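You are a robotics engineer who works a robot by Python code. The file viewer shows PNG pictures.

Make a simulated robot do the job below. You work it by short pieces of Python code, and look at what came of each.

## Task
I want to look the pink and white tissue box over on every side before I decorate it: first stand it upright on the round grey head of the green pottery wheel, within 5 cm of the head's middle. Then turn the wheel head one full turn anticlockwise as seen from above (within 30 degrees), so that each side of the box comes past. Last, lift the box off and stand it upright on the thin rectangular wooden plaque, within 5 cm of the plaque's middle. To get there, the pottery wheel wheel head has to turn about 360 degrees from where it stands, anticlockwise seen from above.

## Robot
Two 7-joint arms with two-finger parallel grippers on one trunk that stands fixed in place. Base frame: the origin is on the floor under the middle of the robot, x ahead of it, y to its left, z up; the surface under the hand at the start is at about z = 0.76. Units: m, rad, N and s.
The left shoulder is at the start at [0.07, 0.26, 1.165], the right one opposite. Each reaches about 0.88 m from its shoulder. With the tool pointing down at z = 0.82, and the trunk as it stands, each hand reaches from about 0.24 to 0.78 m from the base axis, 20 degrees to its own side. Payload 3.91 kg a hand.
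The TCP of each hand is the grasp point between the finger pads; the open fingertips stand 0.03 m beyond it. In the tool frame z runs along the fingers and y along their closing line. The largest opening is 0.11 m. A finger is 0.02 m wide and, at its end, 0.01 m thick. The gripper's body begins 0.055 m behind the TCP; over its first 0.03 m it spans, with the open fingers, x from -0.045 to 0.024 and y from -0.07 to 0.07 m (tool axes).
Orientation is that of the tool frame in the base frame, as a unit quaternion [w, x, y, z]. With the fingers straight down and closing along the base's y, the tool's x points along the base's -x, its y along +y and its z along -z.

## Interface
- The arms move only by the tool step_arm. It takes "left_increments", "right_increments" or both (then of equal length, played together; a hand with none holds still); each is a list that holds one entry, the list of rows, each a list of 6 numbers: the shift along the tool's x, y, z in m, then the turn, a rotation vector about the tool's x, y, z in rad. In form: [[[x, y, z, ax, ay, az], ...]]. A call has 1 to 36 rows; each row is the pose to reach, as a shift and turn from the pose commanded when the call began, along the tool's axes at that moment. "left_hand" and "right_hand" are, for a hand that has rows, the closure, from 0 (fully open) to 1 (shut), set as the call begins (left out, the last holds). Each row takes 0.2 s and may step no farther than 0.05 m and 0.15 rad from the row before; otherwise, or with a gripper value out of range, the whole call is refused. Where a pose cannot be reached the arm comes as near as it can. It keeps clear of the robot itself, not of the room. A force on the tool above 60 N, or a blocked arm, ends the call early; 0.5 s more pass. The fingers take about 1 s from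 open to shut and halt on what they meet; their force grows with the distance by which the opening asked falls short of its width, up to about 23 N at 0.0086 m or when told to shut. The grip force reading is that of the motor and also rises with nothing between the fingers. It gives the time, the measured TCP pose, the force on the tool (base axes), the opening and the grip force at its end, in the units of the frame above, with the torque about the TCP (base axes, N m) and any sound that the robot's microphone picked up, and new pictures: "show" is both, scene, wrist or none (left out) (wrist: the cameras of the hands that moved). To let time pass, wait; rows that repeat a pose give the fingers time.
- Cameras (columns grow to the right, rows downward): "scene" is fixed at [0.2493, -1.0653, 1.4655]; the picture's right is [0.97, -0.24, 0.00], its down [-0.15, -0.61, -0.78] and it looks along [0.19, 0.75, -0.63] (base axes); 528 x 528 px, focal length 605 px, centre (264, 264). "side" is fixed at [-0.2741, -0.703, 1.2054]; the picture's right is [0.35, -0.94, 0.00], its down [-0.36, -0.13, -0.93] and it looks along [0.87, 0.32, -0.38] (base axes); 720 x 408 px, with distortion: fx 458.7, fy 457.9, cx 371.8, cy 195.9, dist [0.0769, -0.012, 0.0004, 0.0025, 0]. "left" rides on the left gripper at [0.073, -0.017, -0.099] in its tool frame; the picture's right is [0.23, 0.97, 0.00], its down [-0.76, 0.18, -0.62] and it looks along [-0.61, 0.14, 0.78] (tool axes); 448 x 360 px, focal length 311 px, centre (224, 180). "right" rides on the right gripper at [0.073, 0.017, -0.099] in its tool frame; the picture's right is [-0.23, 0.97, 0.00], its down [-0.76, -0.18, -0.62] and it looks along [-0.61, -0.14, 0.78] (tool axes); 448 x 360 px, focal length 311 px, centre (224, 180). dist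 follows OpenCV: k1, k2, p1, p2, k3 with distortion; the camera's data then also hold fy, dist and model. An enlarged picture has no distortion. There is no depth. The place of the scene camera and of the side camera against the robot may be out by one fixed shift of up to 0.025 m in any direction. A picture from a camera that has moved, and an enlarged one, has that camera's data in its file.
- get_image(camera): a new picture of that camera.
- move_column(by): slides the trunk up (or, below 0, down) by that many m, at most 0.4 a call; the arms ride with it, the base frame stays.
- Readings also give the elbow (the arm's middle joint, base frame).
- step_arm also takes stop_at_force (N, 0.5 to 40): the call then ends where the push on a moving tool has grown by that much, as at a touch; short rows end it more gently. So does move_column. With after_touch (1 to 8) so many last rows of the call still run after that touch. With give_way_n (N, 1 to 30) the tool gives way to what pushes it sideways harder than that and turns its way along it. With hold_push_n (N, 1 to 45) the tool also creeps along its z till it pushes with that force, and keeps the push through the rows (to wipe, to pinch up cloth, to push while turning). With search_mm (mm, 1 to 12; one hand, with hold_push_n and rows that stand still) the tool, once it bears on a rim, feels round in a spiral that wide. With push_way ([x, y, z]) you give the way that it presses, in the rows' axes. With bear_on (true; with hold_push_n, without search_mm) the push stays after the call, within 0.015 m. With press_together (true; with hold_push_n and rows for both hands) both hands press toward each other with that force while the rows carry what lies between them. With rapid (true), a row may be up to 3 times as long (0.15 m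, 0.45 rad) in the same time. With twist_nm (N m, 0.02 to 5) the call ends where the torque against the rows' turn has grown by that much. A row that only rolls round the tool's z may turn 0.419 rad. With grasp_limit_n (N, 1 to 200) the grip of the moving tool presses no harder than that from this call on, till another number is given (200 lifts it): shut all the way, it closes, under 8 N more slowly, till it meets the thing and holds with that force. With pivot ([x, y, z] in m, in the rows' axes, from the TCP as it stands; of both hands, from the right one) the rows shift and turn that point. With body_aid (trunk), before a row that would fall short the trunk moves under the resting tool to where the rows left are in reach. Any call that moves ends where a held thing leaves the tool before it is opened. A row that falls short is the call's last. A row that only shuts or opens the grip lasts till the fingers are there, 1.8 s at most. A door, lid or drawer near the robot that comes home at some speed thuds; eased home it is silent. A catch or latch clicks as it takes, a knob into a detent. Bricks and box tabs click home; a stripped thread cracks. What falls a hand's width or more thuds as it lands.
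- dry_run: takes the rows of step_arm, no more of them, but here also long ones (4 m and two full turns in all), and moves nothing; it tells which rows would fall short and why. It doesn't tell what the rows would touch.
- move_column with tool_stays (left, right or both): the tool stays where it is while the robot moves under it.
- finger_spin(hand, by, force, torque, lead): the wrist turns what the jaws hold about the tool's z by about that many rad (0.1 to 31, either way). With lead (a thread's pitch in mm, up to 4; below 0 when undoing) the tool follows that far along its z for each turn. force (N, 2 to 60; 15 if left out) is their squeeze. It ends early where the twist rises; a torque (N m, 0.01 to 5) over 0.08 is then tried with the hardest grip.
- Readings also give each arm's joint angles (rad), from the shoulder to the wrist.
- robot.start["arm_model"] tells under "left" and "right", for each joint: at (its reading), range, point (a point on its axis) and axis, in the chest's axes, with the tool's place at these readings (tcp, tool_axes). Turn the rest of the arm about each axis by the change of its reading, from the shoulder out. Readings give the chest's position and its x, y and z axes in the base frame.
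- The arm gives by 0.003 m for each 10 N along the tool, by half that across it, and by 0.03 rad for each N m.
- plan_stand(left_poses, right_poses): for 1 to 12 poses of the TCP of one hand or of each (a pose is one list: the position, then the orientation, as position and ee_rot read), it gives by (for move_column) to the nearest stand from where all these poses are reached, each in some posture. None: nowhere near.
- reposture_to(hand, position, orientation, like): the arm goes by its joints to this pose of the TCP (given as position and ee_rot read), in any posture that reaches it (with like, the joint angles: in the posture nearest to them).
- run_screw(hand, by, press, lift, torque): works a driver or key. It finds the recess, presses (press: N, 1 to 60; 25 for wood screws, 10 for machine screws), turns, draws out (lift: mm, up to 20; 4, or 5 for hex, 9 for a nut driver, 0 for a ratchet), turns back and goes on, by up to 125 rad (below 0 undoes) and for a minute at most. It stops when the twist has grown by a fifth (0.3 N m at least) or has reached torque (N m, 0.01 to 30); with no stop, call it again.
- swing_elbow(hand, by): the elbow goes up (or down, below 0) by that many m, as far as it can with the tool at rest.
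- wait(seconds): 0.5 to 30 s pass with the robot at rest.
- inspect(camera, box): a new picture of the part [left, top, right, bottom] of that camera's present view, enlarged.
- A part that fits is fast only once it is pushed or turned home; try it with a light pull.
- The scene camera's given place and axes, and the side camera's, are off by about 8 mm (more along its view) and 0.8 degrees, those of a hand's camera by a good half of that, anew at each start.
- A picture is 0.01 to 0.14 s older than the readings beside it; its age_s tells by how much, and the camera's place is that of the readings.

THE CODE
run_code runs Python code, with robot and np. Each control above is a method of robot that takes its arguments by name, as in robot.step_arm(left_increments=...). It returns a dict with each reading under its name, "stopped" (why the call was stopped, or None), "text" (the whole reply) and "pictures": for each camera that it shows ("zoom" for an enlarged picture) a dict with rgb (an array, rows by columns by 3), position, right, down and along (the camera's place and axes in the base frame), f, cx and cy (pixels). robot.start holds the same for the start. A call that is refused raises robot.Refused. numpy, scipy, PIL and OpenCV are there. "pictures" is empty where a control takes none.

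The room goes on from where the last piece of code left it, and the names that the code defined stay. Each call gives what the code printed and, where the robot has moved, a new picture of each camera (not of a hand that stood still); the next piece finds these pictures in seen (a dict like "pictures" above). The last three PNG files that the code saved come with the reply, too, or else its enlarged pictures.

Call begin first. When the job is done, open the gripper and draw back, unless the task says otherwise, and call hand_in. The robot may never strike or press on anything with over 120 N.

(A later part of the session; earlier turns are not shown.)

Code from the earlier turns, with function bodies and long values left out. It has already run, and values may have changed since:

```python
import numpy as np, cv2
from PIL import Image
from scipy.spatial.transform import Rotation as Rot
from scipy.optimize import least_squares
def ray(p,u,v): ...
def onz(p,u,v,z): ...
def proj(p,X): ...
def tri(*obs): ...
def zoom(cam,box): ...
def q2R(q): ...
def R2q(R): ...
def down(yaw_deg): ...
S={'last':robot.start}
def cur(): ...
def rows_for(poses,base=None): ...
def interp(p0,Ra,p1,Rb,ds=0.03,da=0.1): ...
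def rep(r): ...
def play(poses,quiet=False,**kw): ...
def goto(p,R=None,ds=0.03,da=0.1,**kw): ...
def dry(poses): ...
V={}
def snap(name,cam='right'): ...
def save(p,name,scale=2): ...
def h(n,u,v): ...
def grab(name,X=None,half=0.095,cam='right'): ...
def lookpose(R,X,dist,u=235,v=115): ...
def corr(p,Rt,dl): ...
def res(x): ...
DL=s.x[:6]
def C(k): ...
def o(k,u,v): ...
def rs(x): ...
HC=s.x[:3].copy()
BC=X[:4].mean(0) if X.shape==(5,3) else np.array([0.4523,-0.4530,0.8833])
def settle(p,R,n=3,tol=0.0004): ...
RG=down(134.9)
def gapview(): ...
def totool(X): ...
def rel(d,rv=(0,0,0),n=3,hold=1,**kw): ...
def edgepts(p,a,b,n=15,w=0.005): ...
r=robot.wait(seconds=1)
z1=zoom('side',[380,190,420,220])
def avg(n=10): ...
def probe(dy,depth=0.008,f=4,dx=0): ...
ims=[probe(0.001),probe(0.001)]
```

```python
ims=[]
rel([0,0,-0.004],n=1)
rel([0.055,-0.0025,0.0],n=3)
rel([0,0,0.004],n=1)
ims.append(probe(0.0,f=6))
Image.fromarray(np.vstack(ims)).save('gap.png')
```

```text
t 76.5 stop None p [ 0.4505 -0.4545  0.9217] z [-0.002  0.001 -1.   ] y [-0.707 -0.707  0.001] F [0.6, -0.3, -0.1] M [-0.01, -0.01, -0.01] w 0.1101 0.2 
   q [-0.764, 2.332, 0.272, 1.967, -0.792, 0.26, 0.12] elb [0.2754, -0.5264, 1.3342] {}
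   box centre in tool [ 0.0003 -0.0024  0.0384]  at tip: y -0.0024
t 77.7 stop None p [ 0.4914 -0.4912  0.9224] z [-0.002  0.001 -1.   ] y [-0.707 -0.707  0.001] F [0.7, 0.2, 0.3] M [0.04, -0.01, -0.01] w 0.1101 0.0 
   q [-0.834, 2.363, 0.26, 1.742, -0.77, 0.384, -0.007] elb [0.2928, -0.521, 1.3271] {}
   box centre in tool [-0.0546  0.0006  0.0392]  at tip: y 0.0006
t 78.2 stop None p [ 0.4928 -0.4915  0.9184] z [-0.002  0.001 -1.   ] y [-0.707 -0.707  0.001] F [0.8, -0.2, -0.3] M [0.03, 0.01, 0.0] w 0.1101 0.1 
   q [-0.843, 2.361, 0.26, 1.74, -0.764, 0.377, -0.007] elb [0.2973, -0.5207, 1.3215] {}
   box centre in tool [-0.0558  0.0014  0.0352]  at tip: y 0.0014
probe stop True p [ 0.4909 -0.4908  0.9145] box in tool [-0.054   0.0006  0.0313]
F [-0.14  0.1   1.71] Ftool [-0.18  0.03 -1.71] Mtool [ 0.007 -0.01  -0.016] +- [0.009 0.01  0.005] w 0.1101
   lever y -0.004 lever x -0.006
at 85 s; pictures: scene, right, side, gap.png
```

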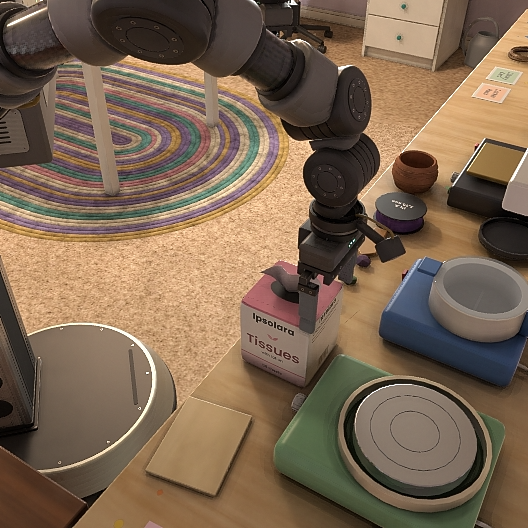

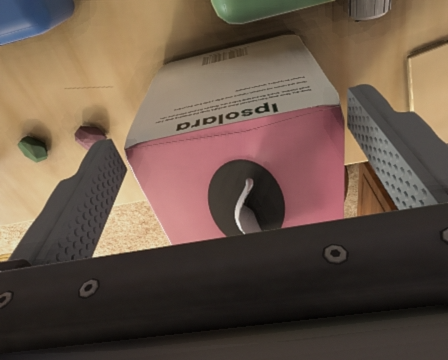

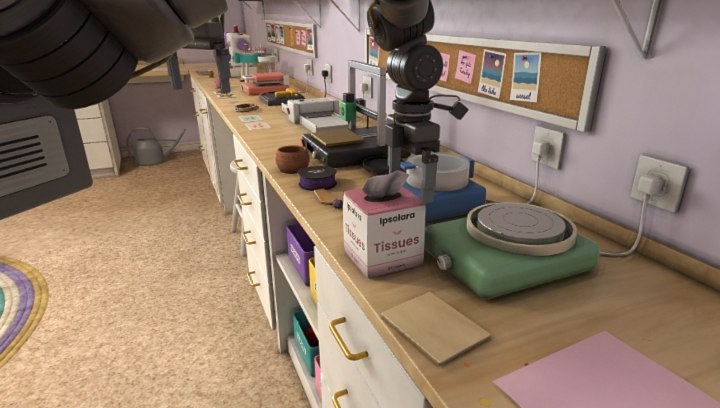

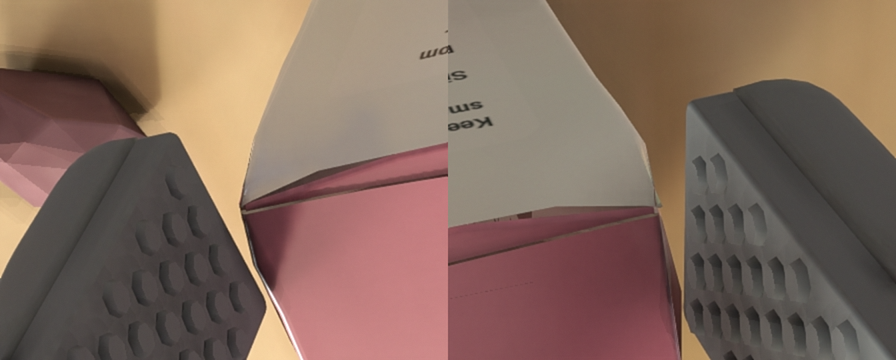

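```python
p,R=cur()
goto([p[0],p[1],0.99],RG)
R45=down(44.9)
goto([BC[0],BC[1],0.99],R45,da=0.14)
goto([BC[0],BC[1],0.920],R45,ds=0.012)
za,zb=gapview()
p,R=cur(); print(R.inv().apply(BC-p))
```

```text
t 85.9 stop None p [ 0.4899 -0.4918  0.9914] z [-0.002  0.001 -1.   ] y [-0.707 -0.707  0.001] F [0.2, -0.4, -0.1] M [0.02, 0.04, -0.02] w 0.1101 0.1 
   q [-0.672, 2.395, 0.236, 1.745, -0.855, 0.506, -0.031] elb [0.2711, -0.5133, 1.3671] {}
t 88.7 stop None p [ 0.4538 -0.4548  0.9903] z [ 0.002  0.001 -1.   ] y [-0.704  0.71  -0.001] F [-0.1, 0.4, -0.2] M [-0.01, -0.02, -0.03] w 0.1101 0.0 
   q [-0.651, 2.276, 0.428, 1.953, -1.037, 0.374, 1.655] elb [0.247, -0.5419, 1.3519] {}
t 90.4 stop None p [ 0.4525 -0.4513  0.9205] z [ 0.001  0.003 -1.   ] y [-0.706  0.708  0.001] F [0.2, -0.4, 0.6] M [0.04, 0.01, 0.01] w 0.1101 0.0 
   q [-0.824, 2.257, 0.421, 1.96, -0.925, 0.229, 1.672] elb [0.2714, -0.5462, 1.3144] {}
[ 0.00143925 -0.00110281  0.03719519]
at 90 s; pictures: scene, right, side, gap.png
```

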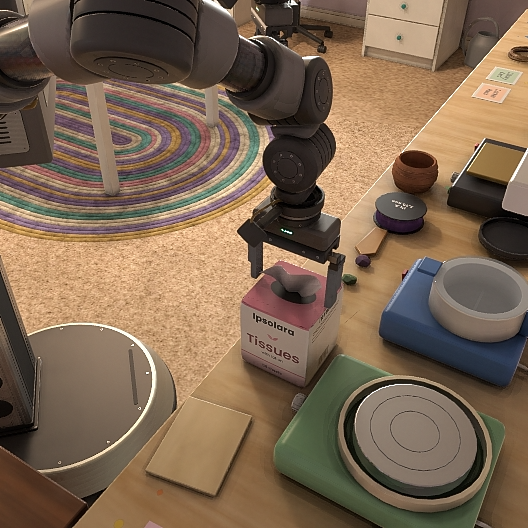

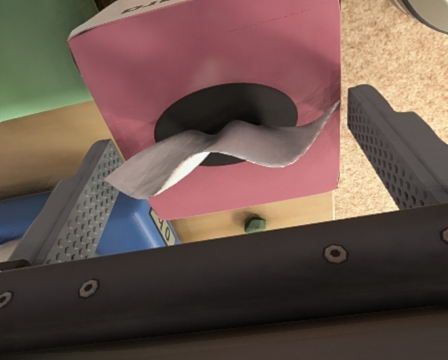

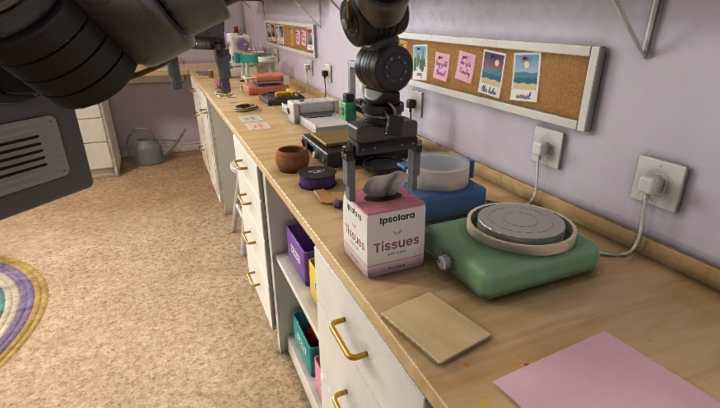

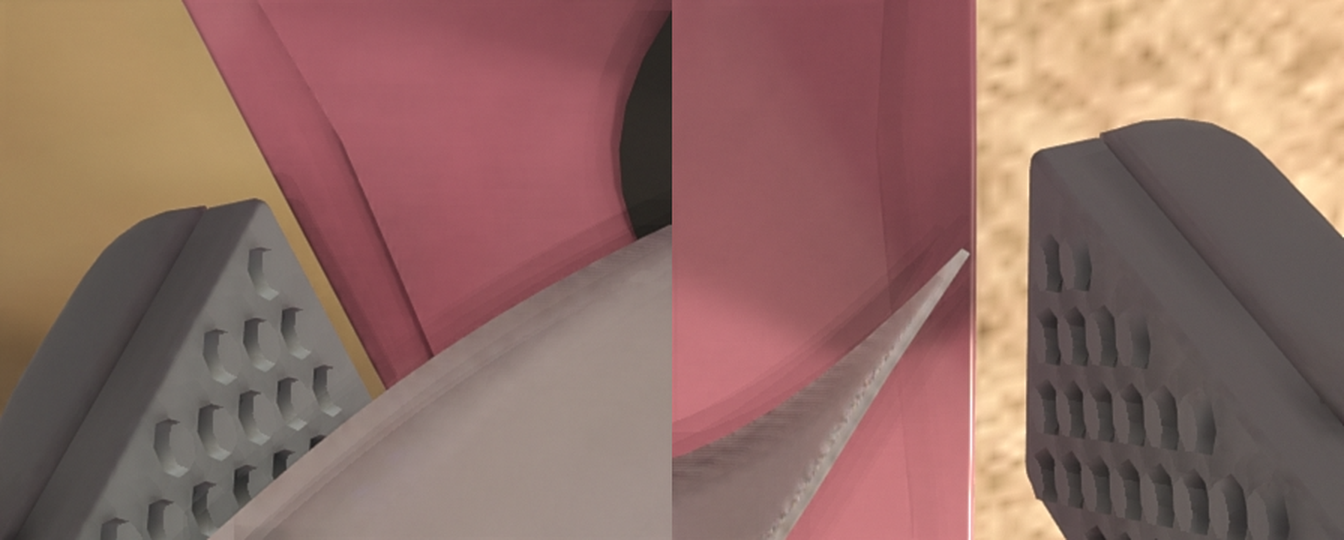

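```python
ims=[probe(-0.0017,depth=0.010,f=6)]
Image.fromarray(np.vstack(ims)).save('gap.png')
```

```text
probe stop True p [ 0.4535 -0.4519  0.9141] box in tool [0.0017 0.     0.0308]
F [-0.2   0.15  1.23] Ftool [ 0.03  0.25 -1.23] Mtool [-0.003  0.    -0.004] +- [0.011 0.003 0.01 ] w 0.1101
   lever y 0.002 lever x 0.0
at 97 s; pictures: scene, side, gap.png
```

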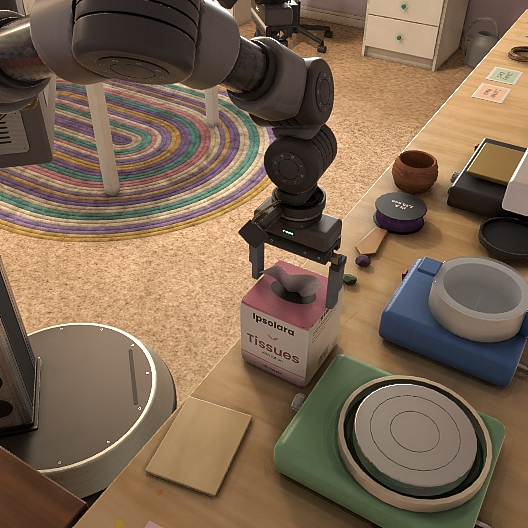

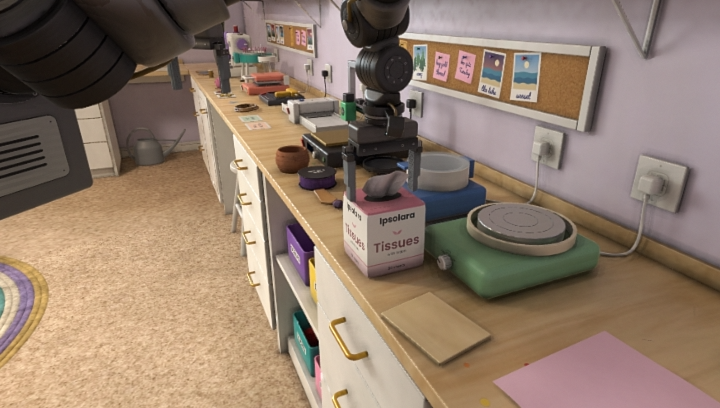

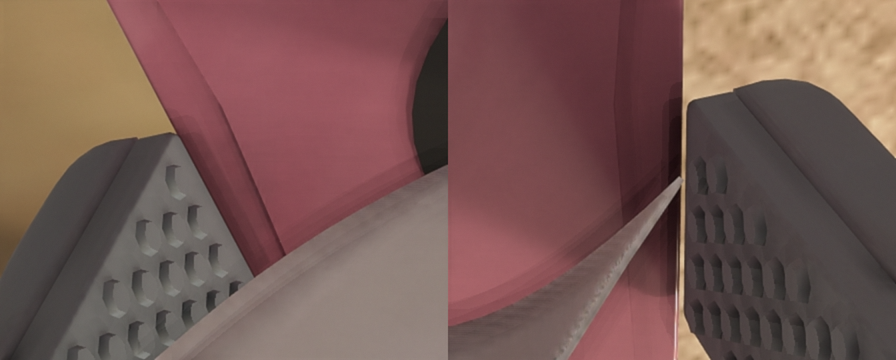

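```python
goto([BC[0],BC[1],0.99],R45)
goto([BC[0],BC[1],0.99],RG,da=0.14)
goto([BC[0],BC[1],0.925],RG,ds=0.012)
for c in (0.4,0.6,0.7,0.8,0.9,1.0):
    r=robot.step_arm(right_increments=[[[0]*6]*3],right_hand=c,grasp_limit_n=4); S['last']=r
    print(c,r['right_gripper_width'],r['right_gripper_force'],r.get('right_mean force'),r['stopped'])
    if r['right_gripper_width']>0.11*(1-c)+0.003: break
z1=zoom('side',[335,150,435,225]); z2=zoom('scene',[235,220,355,340])
```

```text
t 98.1 stop None p [ 0.451  -0.4537  0.9906] z [ 0.003  0.003 -1.   ] y [-0.706  0.708  0.   ] F [-0.7, -0.5, 0.5] M [-0.02, 0.03, -0.02] w 0.1101 0.2 
   q [-0.639, 2.278, 0.412, 1.963, -1.028, 0.375, 1.655] elb [0.2448, -0.5422, 1.3537] {}
t 101.0 stop None p [ 0.4533 -0.4532  0.9893] z [-0.006 -0.004 -1.   ] y [-0.707 -0.707  0.007] F [1.0, 0.8, 0.1] M [-0.03, 0.0, 0.0] w 0.1101 0.0 
   q [-0.606, 2.372, 0.271, 1.96, -0.88, 0.408, 0.113] elb [0.2535, -0.5195, 1.3761] {}
t 102.8 stop None p [ 0.4526 -0.4534  0.9259] z [-0.006 -0.004 -1.   ] y [-0.711 -0.704  0.007] F [0.0, 0.3, -0.3] M [0.03, 0.0, 0.0] w 0.1101 0.1 
   q [-0.766, 2.335, 0.293, 1.96, -0.817, 0.272, 0.126] elb [0.2742, -0.5248, 1.3373] {}
0.4 0.0672 0.0 [0.12, 0.01, 0.01] None
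0.6 0.0465 0.0 [0.01, 0.05, 0.01] None
0.7 0.033 0.0 [0.03, -0.22, 0.1] None
0.8 0.0217 0.6 [-0.08, -0.25, 0.14] None
0.9 0.0214 4.3 [-0.06, -0.1, 0.1] None
at 115 s; pictures: scene, right, side, 188_zoom.png, 189_zoom.png
```

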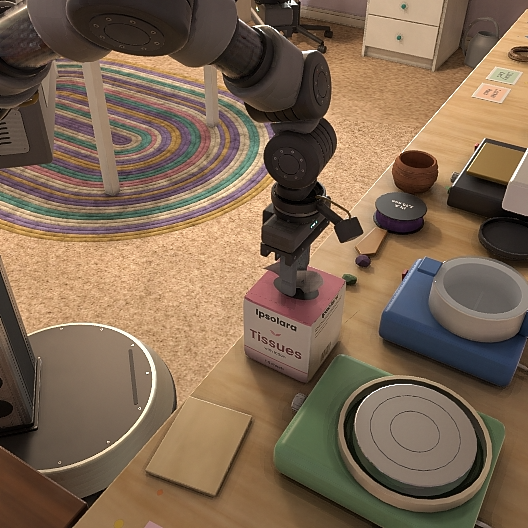

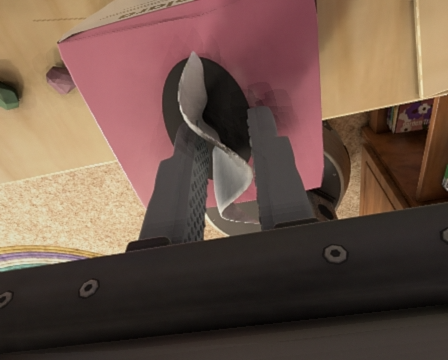

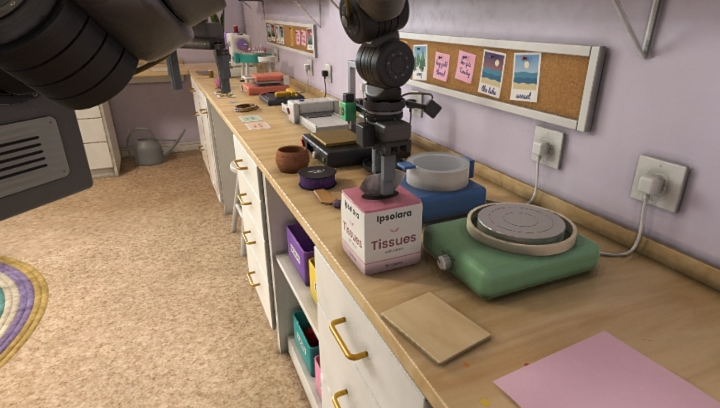

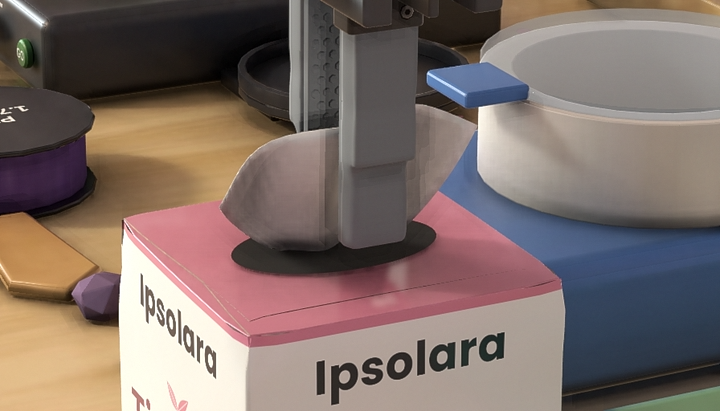

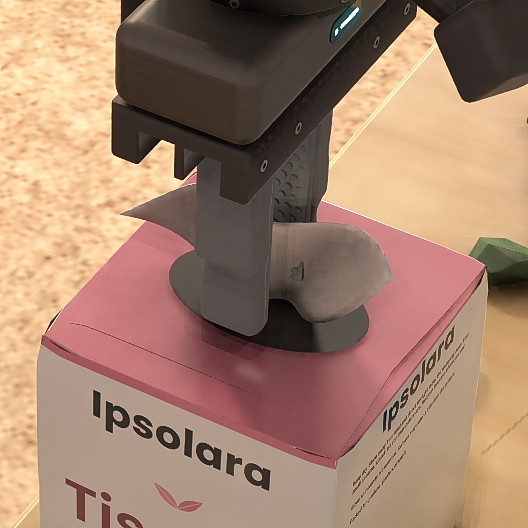

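```python
r=robot.step_arm(right_increments=[[[0]*6]*4],right_hand=1.0,grasp_limit_n=18); S['last']=r; rep(r)
avg(2)
Image.fromarray(zoom('side',[325,160,445,290])['rgb']).save('z1.png')
r=rel([0,0,-0.008],n=8,stop_at_force=8)
avg(4)
Image.fromarray(zoom('side',[325,160,445,290])['rgb']).save('z2.png')
```

```text
t 116.4 stop None p [ 0.4529 -0.4536  0.9258] z [ 0.003  0.003 -1.   ] y [-0.712 -0.702 -0.004] F [-0.2, -0.2, -0.2] M [-0.03, 0.01, -0.01] w 0.0208 17.3 
   q [-0.761, 2.327, 0.29, 1.963, -0.812, 0.265, 0.124] elb [0.2769, -0.5295, 1.3358] {}
F [-0.32 -0.05 -0.05] Ftool [-0.19  0.26  0.04] Mtool [-0.004  0.004  0.005] +- [0.004 0.007 0.004] w 0.0208
t 119.4 stop None p [ 0.4537 -0.4538  0.9347] z [ 0.004  0.005 -1.   ] y [-0.712 -0.702 -0.006] F [0.8, -0.5, -1.6] M [-0.01, 0.06, -0.02] w 0.0208 17.4 
   q [-0.738, 2.33, 0.29, 1.963, -0.822, 0.284, 0.124] elb [0.272, -0.5288, 1.3421] {}
   box centre in tool [-0.0015  0.0008  0.0514]  at tip: y 0.0008
F [-0.04 -0.   -1.22] Ftool [-0.03  0.04  1.21] Mtool [-0.018  0.011 -0.008] +- [0.005 0.002 0.007] w 0.0208
at 121 s; pictures: scene, right, side, z1.png, z2.png
```

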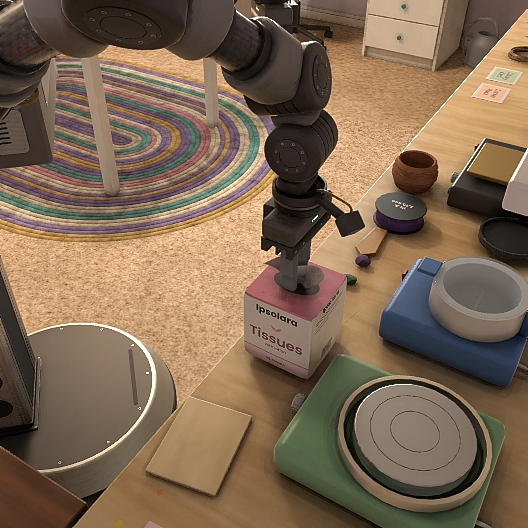

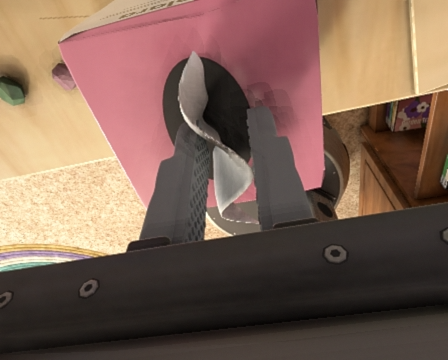

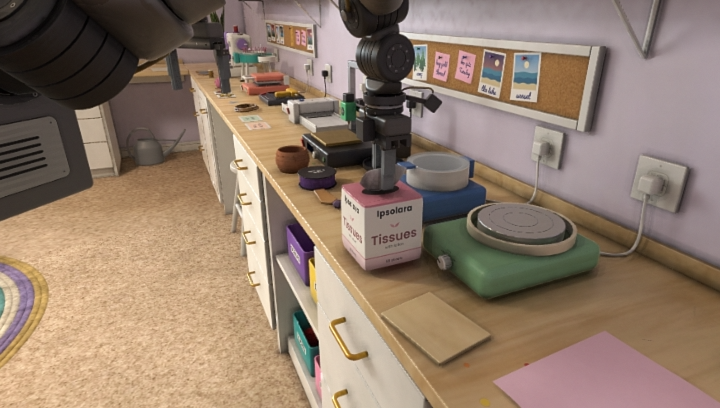

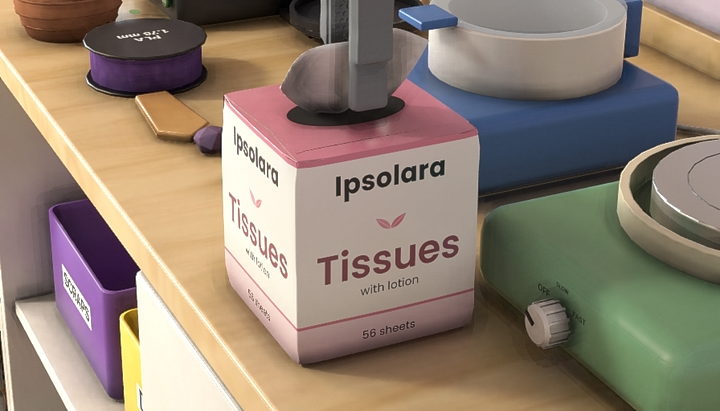

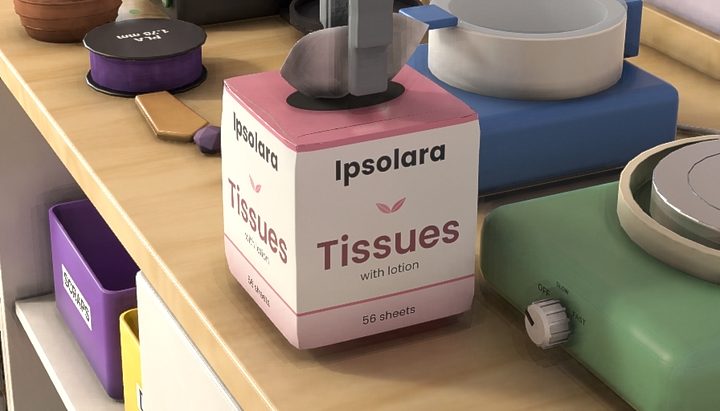

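```python
p,R=cur()
goto([p[0],p[1],1.035],RG,ds=0.01)
def Cv(pic):
    return corr(pic,cur()[1],DL)
snap('held'); save(V['held'],'held.png')
def fitbox(pic,c0,yaw0,zt,half=0.0555,w=0.006,it=3,show=None):
    from scipy.ndimage import map_coordinates
    img=pic['rgb'].astype(np.float32); pink=((img[...,0]-img[...,1])-0.8*(img[...,1]-img[...,2]).clip(0))/(img[...,0]+20)
    H,W=pink.shape; x=np.array([c0[0],c0[1],np.radians(yaw0)])
    for k in range(it):
        P=[];I=[]
        for i in range(4):
            a=x[2]+i*np.pi/2;n=np.array([np.cos(a),np.sin(a),0]);t=np.array([-n[1],n[0],0])
            for s_ in np.linspace(-0.045,0.045,15):
                ss=np.linspace(-w,w,81);Q=np.r_[x[:2],zt]+n*half+t*s_+ss[:,None]*n;uv=proj(pic,Q)
                if uv.min()<1 or uv[:,0].max()>W-2 or uv[:,1].max()>H-2: continue
                val=map_coordinates(pink,[uv[:,1],uv[:,0]],order=1)
                if val[:8].mean()<0.22 or val[-8:].mean()>0.17: continue
                g=-np.gradient(np.convolve(val,np.ones(5)/5,'same'));g[:5]=0;g[-5:]=0
                P.append(Q[np.argmax(g)]);I.append(i)
        P=np.array(P);I=np.array(I)
        f=lambda x:(P[:,0]-x[0])*np.cos(x[2]+I*np.pi/2)+(P[:,1]-x[1])*np.sin(x[2]+I*np.pi/2)-half
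        s=least_squares(f,x,loss='soft_l1',f_scale=0.0005); x=s.x
    print('box',x[:2].round(4),'yaw',np.degrees(x[2]).round(1),'n',np.bincount(I,minlength=4),'rms',np.sqrt(np.mean(s.fun**2)).round(4))
    return x[:2],np.degrees(x[2])
p,R=cur()
c,yw=fitbox(Cv(V['held']),(p+R.apply([0.002,-0.009,0]))[:2],135,p[2]-0.0415)
off=R.inv().apply(np.r_[c,p[2]]-p); tyaw=np.degrees(np.arctan2(*R.apply([-1,0,0])[[1,0]])); print('off',off,'tool yaw',tyaw)
def strokeR(az,th):  # tool leans outward at azimuth az, camera on the upper side
    return down(az)*Rot.from_euler('y',-th,degrees=True)
R_=strokeR(138,50); print(R_.apply([0,0,1]).round(2),R_.apply([1,0,0]).round(2))
```

```text
t 124.0 stop None p [ 0.4526 -0.4539  1.0365] z [-0.002 -0.004 -1.   ] y [-0.704 -0.71   0.004] F [1.0, -0.2, -1.0] M [0.0, 0.0, 0.0] w 0.0208 17.4 
   q [-0.513, 2.37, 0.316, 1.944, -0.988, 0.497, 0.077] elb [0.2316, -0.5184, 1.3925] {}
box [ 0.4604 -0.4466] yaw 135.9 n [ 4 14  4 14] rms 0.0005
off [ 3.93452012e-04 -1.06514946e-02 -3.87805828e-05] tool yaw 135.22743015967407
[-0.57  0.51 -0.64] [ 0.48 -0.43 -0.77]
at 124 s; pictures: scene, right, side, held.png
```

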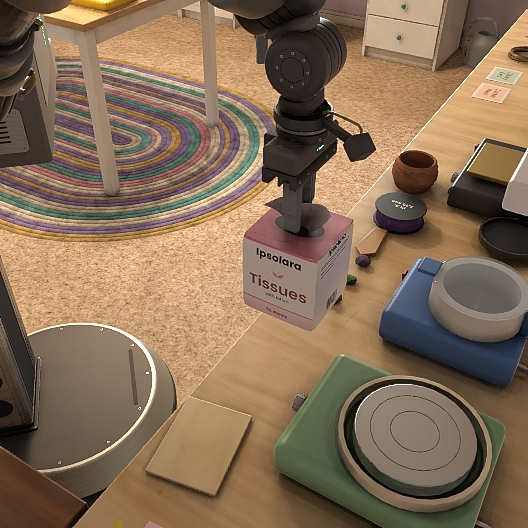

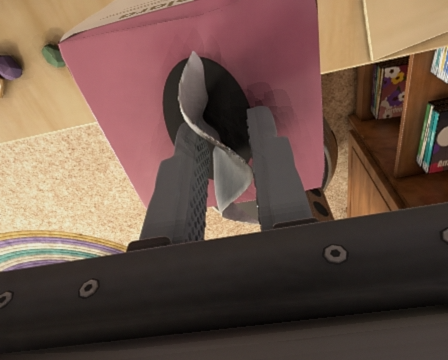

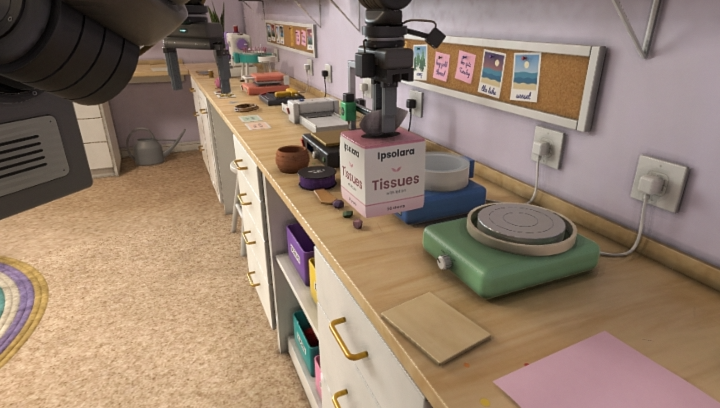

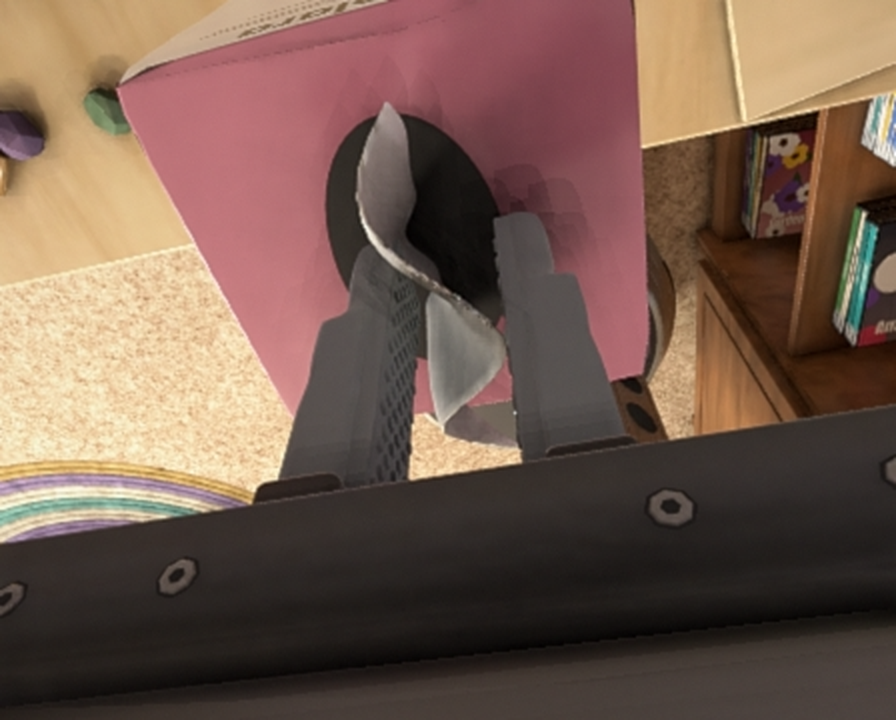

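```python
def strokeR(az,th): return down(az)*Rot.from_euler('y',th,degrees=True)
def tip_pose(az,th,rad=0.0715,h=0.0,cen=None):
    cen=HC if cen is None else cen
    R=strokeR(az,th); a=np.radians(az)
    tip=np.array([cen[0]+rad*np.cos(a),cen[1]+rad*np.sin(a),cen[2]+h])
    return tip-R.apply([-0.01,0,0.03]),R
for th in (45,55):
  for a0 in (90,105,120):
    print(th,a0,end=' ')
    dry([tip_pose(a0,th,0.12,0.1)]+[tip_pose(a,th) for a in range(a0,a0+91,10)])
for yaw in (90,105,120):
    Rr=down(yaw);pp=np.r_[HC[:2],1.003]-Rr.apply(off)
    dry([(pp+[0,0,0.03],Rr),(pp,Rr),(pp+[0,0,0.07],Rr)])
```

```text
45 90 right hand would fall short: row 2, 3 (row 2: joint 1, 2 at its end (1 is at the shoulder); short by 0.084 m and 0.0 rad; another posture of the arm reaches the last pose; with body_aid the robot looks for a place from which the rows are in reach)
45 105 right hand would fall short: row 2 (row 2: joint 1, 2 at its end (1 is at the shoulder); short by 0.004 m and 0.0 rad; another posture of the arm reaches the last pose; with body_aid the robot looks for a place from which the rows are in reach)
45 120 every row is in reach
55 90 right hand would fall short: row 1, 2, 3, 4, 5 (row 1: joint 2, 5 at its end (1 is at the shoulder); short by 0.029 m and 0.244 rad; another posture of the arm reaches the last pose; with body_aid the robot looks for a place from which the rows are in reach)
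55 105 right hand would fall short: row 2, 3, 4 (row 2: joint 1, 2 at its end (1 is at the shoulder); short by 0.062 m and 0.0 rad; another posture of the arm reaches the last pose; with body_aid the robot looks for a place from which the rows are in reach)
55 120 right hand would fall short: row 2, 11 (row 2: joint 1, 2 at its end (1 is at the shoulder); short by 0.008 m and 0.0 rad; another posture of the arm reaches the last pose; with body_aid the robot looks for a place from which the rows are in reach)
every row is in reach
every row is in reach
every row is in reach
at 124 s; pictures: scene, side
```

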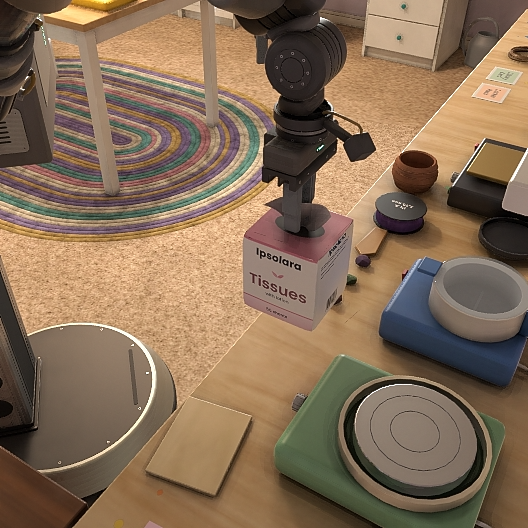

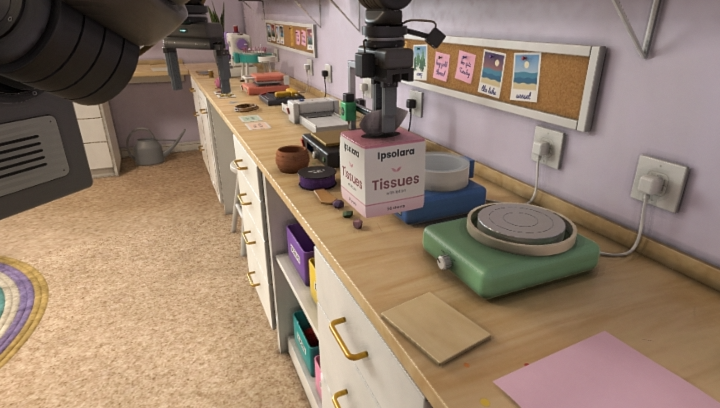

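```python
AM=robot.start['arm_model']['right']
ax=np.array(AM['axis']);ax/=np.linalg.norm(ax,axis=1)[:,None];pt=np.array(AM['point']);q0=np.array(AM['at']);rng=np.array(AM['range'])
T0=np.array(AM['tool_axes']).T
def fk(q,cz):
    R=np.eye(3);t=np.zeros(3);P=[]
    for i in range(7):
        P.append(R@pt[i]+t)
        Ri=Rot.from_rotvec(ax[i]*(q[i]-q0[i])).as_matrix()
        t=R@(pt[i]-Ri@pt[i])+t;R=R@Ri
    c=np.array([0,0,cz])
    return R@np.array(AM['tcp'])+t+c,Rot.from_matrix(R@T0),np.array(P)+c
qn=np.array(S['last']['right_joint angles']);print(fk(qn,S['last']['chest position'][2])[0],cur()[0],S['last']['chest position'])
def ik(p,R,q,cz):
    def f(x):
        a,b,_=fk(x,cz); m=np.minimum(x-rng[:,0],rng[:,1]-x)
        return np.r_[(a-p)*100,(R.inv()*b).as_rotvec()*20,(x-q)*0.05,np.clip(0.35-m,0,None)*0.5]
    s=least_squares(f,np.clip(q,rng[:,0]+1e-3,rng[:,1]-1e-3),bounds=(rng[:,0],rng[:,1]),max_nfev=40)
    return s.x,np.linalg.norm(s.fun[:6])/100
for cz in (1.165,1.06,0.96):
    q=qn.copy();out=[]
    for az in (150,135,120,105,90):
        q,e=ik(*tip_pose(az,55),q,cz); m=np.minimum(q-rng[:,0],rng[:,1]-q); out.append((az,round(e,3),round(m.min(),2),int(m.argmin())+1,fk(q,cz)[2][3].round(2)))
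        if az==150:q150=q.copy()
    out=out[::-1];q=q150
    for az in (165,180,195,210,225):
        q,e=ik(*tip_pose(az,55),q,cz); m=np.minimum(q-rng[:,0],rng[:,1]-q); out.append((az,round(e,3),round(m.min(),2),int(m.argmin())+1,fk(q,cz)[2][3].round(2)))
    print(cz)
    for o_ in out: print('  ',*o_)
print(robot.plan_stand(right_poses=[list(map(float,np.r_[p,R2q(R)])) for p,R in [tip_pose(a,55) for a in range(105,196,15)]])['text'])
```

```text
[ 0.45295828 -0.4526513   1.0361214 ] [ 0.4526 -0.4539  1.0365] [0.0003, -0.001, 1.1641]
1.165
   90 0.052 0.0 1 [ 0.38 -0.46  1.27]
   105 0.027 0.0 1 [ 0.37 -0.46  1.27]
   120 0.006 0.0 1 [ 0.37 -0.48  1.26]
   135 0.0 0.14 1 [ 0.25 -0.58  1.24]
   150 0.0 0.35 1 [ 0.08 -0.64  1.13]
   165 0.0 0.35 1 [ 0.02 -0.63  1.08]
   180 0.0 0.35 1 [ 0.02 -0.63  1.08]
   195 0.0 0.39 1 [ 0.06 -0.64  1.11]
   210 0.0 0.62 7 [ 0.13 -0.63  1.1 ]
   225 0.006 0.15 4 [ 0.23 -0.59  1.06]
1.06
   90 0.004 0.0 1 [ 0.38 -0.45  1.17]
   105 0.0 0.04 2 [ 0.35 -0.47  1.2 ]
   120 0.0 0.24 2 [ 0.29 -0.53  1.21]
   135 0.0 0.4 2 [ 0.21 -0.57  1.22]
   150 0.0 0.45 4 [ 0.1  -0.62  1.17]
   165 0.0 0.57 4 [ 0.09 -0.62  1.19]
   180 0.0 0.61 2 [ 0.08 -0.62  1.18]
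   195 0.0 0.69 2 [ 0.09 -0.63  1.15]
   210 0.0 0.8 1 [ 0.12 -0.63  1.11]
   225 0.012 0.0 1 [ 0.17 -0.63  1.07]
0.96
   90 0.014 0.0 5 [ 0.34 -0.46  1.14]
   105 0.0 0.03 2 [ 0.31 -0.47  1.17]
   120 0.0 0.21 2 [ 0.25 -0.52  1.17]
   135 0.0 0.34 2 [ 0.17 -0.56  1.17]
   150 0.0 0.42 4 [ 0.09 -0.59  1.15]
   165 0.0 0.46 2 [ 0.05 -0.6   1.14]
   180 0.0 0.49 2 [ 0.04 -0.6   1.12]
   195 0.0 0.57 2 [ 0.06 -0.61  1.1 ]
   210 0.0 0.67 2 [ 0.1  -0.62  1.06]
   225 0.0 0.29 1 [ 0.18 -0.62  1.01]
by: -0.1
at 124 s; pictures: scene, side
```

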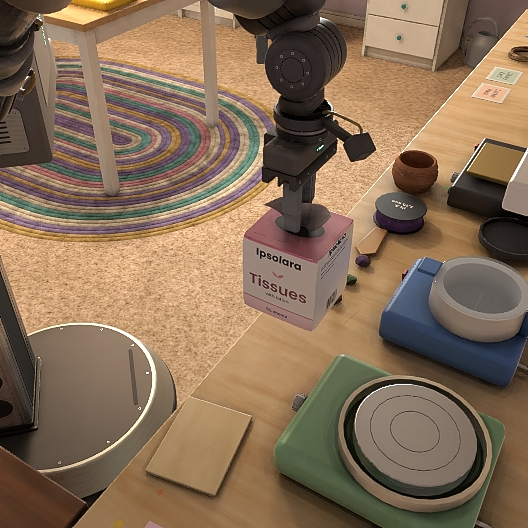

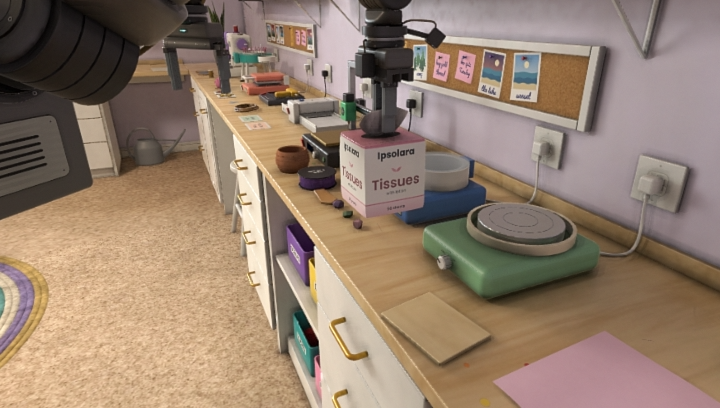

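```python
RP=down(121.3); pp=np.r_[HC[:2],1.003]-RP.apply(off); print(pp)
goto(pp+[0,0,0.035],RP,ds=0.012)
goto(pp+[0,0,0.012],RP,ds=0.006)
snap('ov'); p,R=cur()
fitbox(Cv(V['ov']),HC[:2],122,p[2]-0.0415); print(HC)
Image.fromarray(zoom('side',[450,110,600,265])['rgb']).save('z1.png')
Image.fromarray(zoom('scene',[320,290,528,520])['rgb']).save('z2.png')
```

```text
[ 0.53632569 -0.69101593  1.00296122]
t 128.7 stop None p [ 0.5363 -0.6896  1.0365] z [ 0.001 -0.007 -1.   ] y [-0.854 -0.52   0.003] F [0.6, 0.2, -1.6] M [0.01, 0.01, 0.01] w 0.0208 17.3 
   q [-0.967, 2.454, -0.028, 0.81, -0.846, 1.096, -0.375] elb [0.3281, -0.5031, 1.3063] {}
t 129.8 stop None p [ 0.5366 -0.6914  1.0144] z [ 0.001  0.002 -1.   ] y [-0.854 -0.52  -0.002] F [0.2, 1.0, -1.3] M [0.02, 0.04, 0.05] w 0.0208 17.3 
   q [-0.997, 2.429, 0.007, 0.82, -0.826, 1.059, -0.356] elb [0.3252, -0.5072, 1.2966] {}
box [ 0.5451 -0.686 ] yaw 121.9 n [ 4 14  4 14] rms 0.0011
[ 0.54563136 -0.68581846  0.83588225]
at 130 s; pictures: scene, right, side, z1.png, z2.png
```

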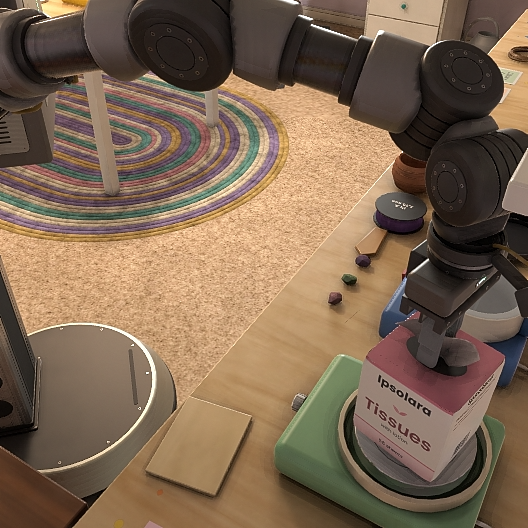

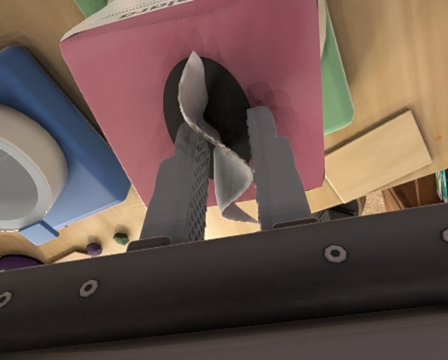

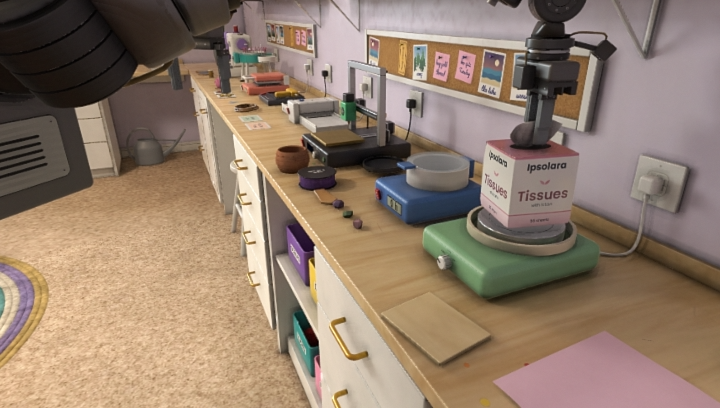

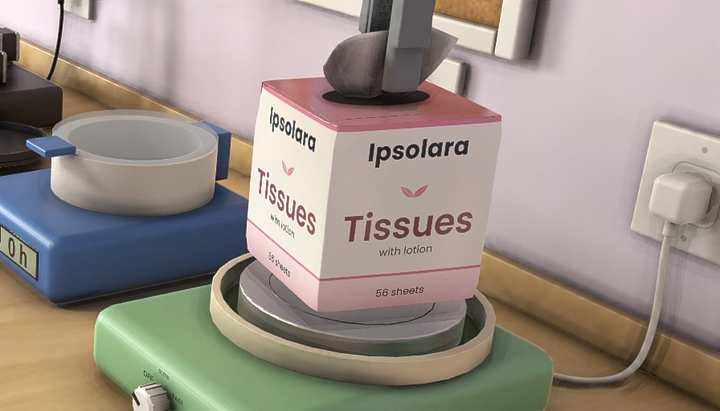

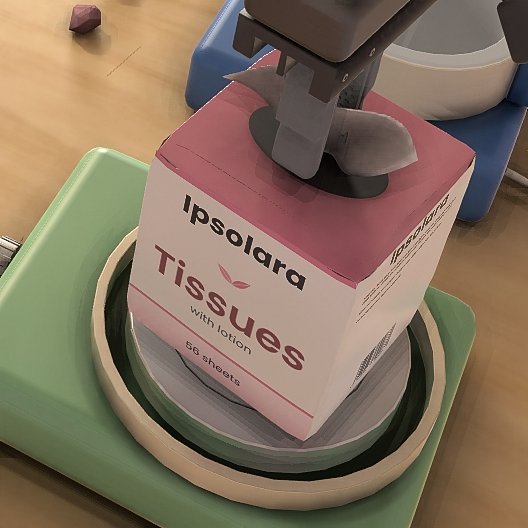

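```python
r=rel([0,0,0.02],n=20,hold=0,stop_at_force=3)
avg(3)
Image.fromarray(zoom('side',[450,110,600,265])['rgb']).save('z1.png')
```

```text
t 133.4 stop stopped in row 15 (right hand): the force on the tool changed by as much as was asked; the commanded pose now lies on the row's line, as far along as the tool got p [ 0.5364 -0.6915  1.0037] z [-0.002  0.005 -1.   ] y [-0.855 -0.519 -0.002] F [0.5, 0.5, -0.2] M [0.0, 0.01, 0.02] w 0.0208 17.5 
   q [-1.018, 2.417, 0.024, 0.822, -0.81, 1.045, -0.346] elb [0.3299, -0.5095, 1.2866] {}
   box centre in tool [-0.2468 -0.0518  0.1218]  at tip: y -0.0518
F [-0.14  0.08 -1.32] Ftool [-0.14  0.08  1.32] Mtool [-0.017  0.009  0.   ] +- [0.01  0.012 0.008] w 0.0208
at 135 s; pictures: scene, right, side, z1.png
```

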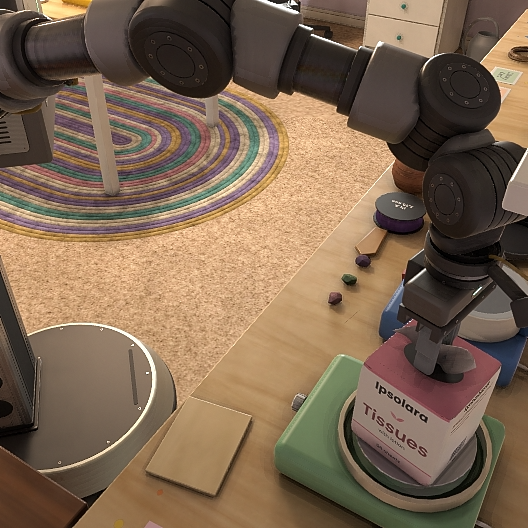

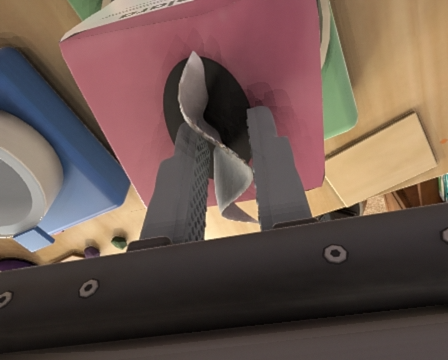

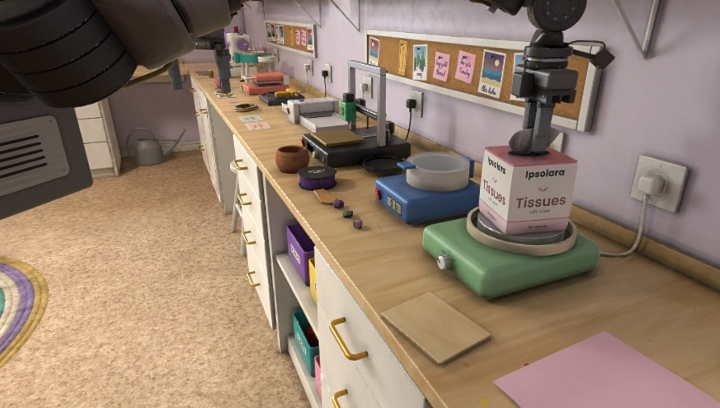

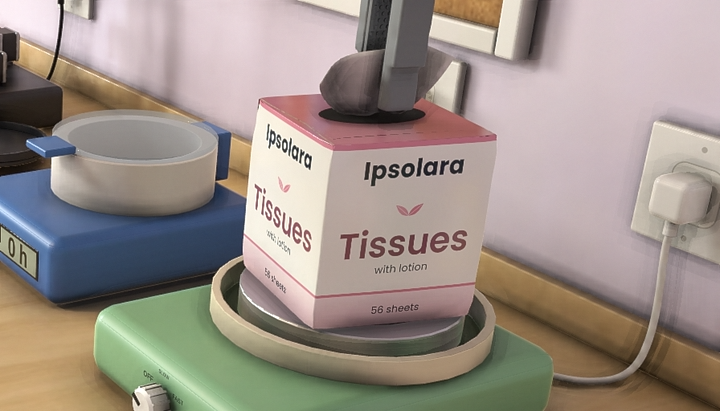

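```python
for i in range(4):
    r=robot.step_arm(right_increments=[[[0,0,0.0006,0,0,0]]*5]); S['last']=r
    print(r['right_position'],r['right_mean force'])
    if r['right_mean force'][2]>-0.3: break
PLACE=cur()
if r['right_mean force'][2]>-0.3:
    r=robot.step_arm(right_increments=[[[0]*6]*6],right_hand=0.45); S['last']=r; rep(r)
    p,R=cur(); goto(p+[0,0,0.065],R,ds=0.01)
    r=robot.wait(seconds=1.5); S['last']=r
    snap('ov'); fitbox(Cv(V['ov']),HC[:2],122,0.962)
    Image.fromarray(zoom('side',[450,110,600,265])['rgb']).save('z1.png')
```

```text
[0.5363, -0.691, 1.003] [-0.35, 0.32, 0.0]
t 137.9 stop None p [ 0.5363 -0.6908  1.0032] z [-0.005  0.007 -1.   ] y [-0.854 -0.52   0.   ] F [0.6, -1.3, 0.0] M [0.01, 0.02, -0.01] w 0.0609 0.1 
   q [-1.023, 2.423, 0.021, 0.819, -0.81, 1.052, -0.344] elb [0.3301, -0.5103, 1.2877] {}
t 139.5 stop stopped in row 6 (right hand): the arm was blocked (hand on something outside); the commanded pose is now the measured one p [ 0.5324 -0.6892  1.0338] z [-0.03   0.017 -0.999] y [-0.854 -0.52   0.017] F [-0.5, -0.4, -0.1] M [0.0, 0.0, 0.0] w 0.0609 0.1 
   q [-0.984, 2.461, -0.063, 0.798, -0.82, 1.152, -0.363] elb [0.3318, -0.4997, 1.3037] {}
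box [ 0.5459 -0.6862] yaw 121.3 n [11  7  0 11] rms 0.0005
at 141 s; hardest press of base, trunk or arm so far: 59 N; pictures: scene, right, side, z1.png
```

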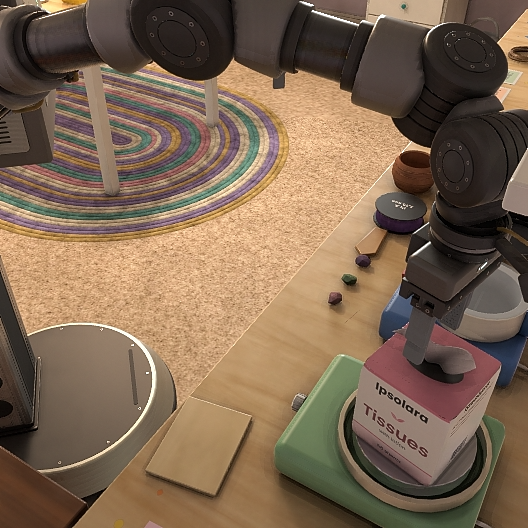

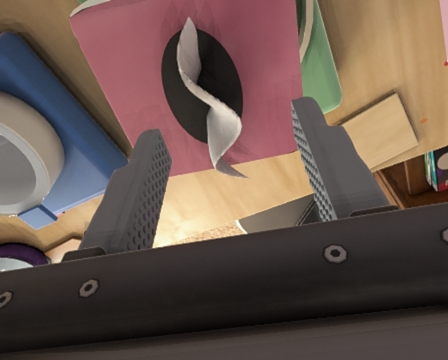

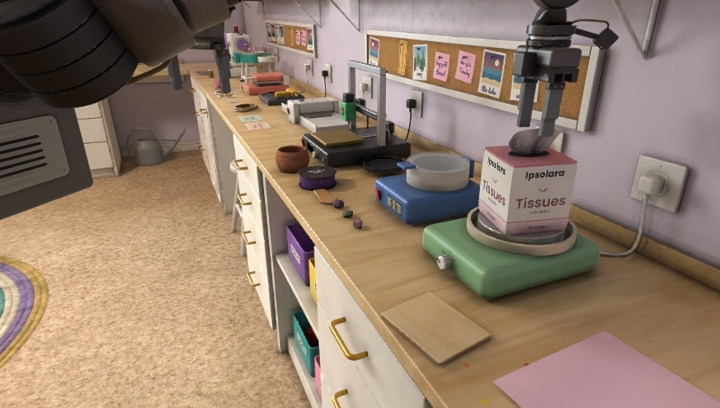

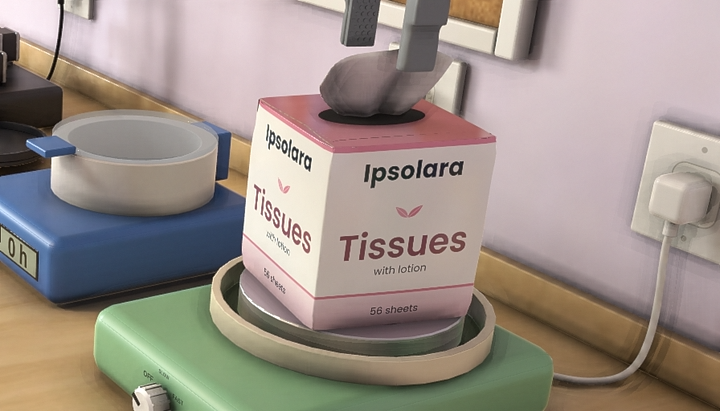

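```python
qb=np.array(S['last']['right_joint angles']); print('links at block',fk(qb,S['last']['chest position'][2])[2].round(3))
Image.fromarray(zoom('scene',[400,30,528,260])['rgb']).save('z0.png')
p,R=cur()
goto(p+[0,0,-0.008],R,right_hand=0.0,ds=0.004)
p,R=cur()
d=np.array([np.cos(np.radians(121.3)),np.sin(np.radians(121.3)),0])
goto(p+d*0.16,RP,ds=0.015)
Image.fromarray(zoom('scene',[448,120,528,240])['rgb']).save('z1.png')
Image.fromarray(zoom('side',[440,0,720,160])['rgb']).save('z2.png')
```

```text
links at block [[ 0.07  -0.188  1.164]
 [ 0.07  -0.26   1.164]
 [ 0.143 -0.331  1.213]
 [ 0.331 -0.499  1.301]
 [ 0.525 -0.623  1.257]
 [ 0.537 -0.692  1.224]
 [ 0.536 -0.691  1.169]]
t 142.1 stop None p [ 0.5328 -0.6886  1.0284] z [-0.027  0.017 -0.999] y [-0.854 -0.52   0.014] F [0.8, 0.8, -0.1] M [0.01, -0.01, 0.0] w 0.1101 0.1 
   q [-0.993, 2.454, -0.049, 0.803, -0.815, 1.134, -0.358] elb [0.3297, -0.5016, 1.2988] {}
t 144.8 stop None p [ 0.4476 -0.5517  1.0273] z [ 0.001  0.002 -1.   ] y [-0.854 -0.52  -0.002] F [-0.2, 0.3, 0.0] M [-0.02, -0.04, 0.05] w 0.1101 0.0 
   q [-0.478, 2.285, 0.134, 1.733, -1.009, 0.541, 0.003] elb [0.2128, -0.5449, 1.3751] {}
at 145 s; hardest press of base, trunk or arm so far: 59 N; pictures: scene, right, side, z0.png, z1.png, z2.png
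```

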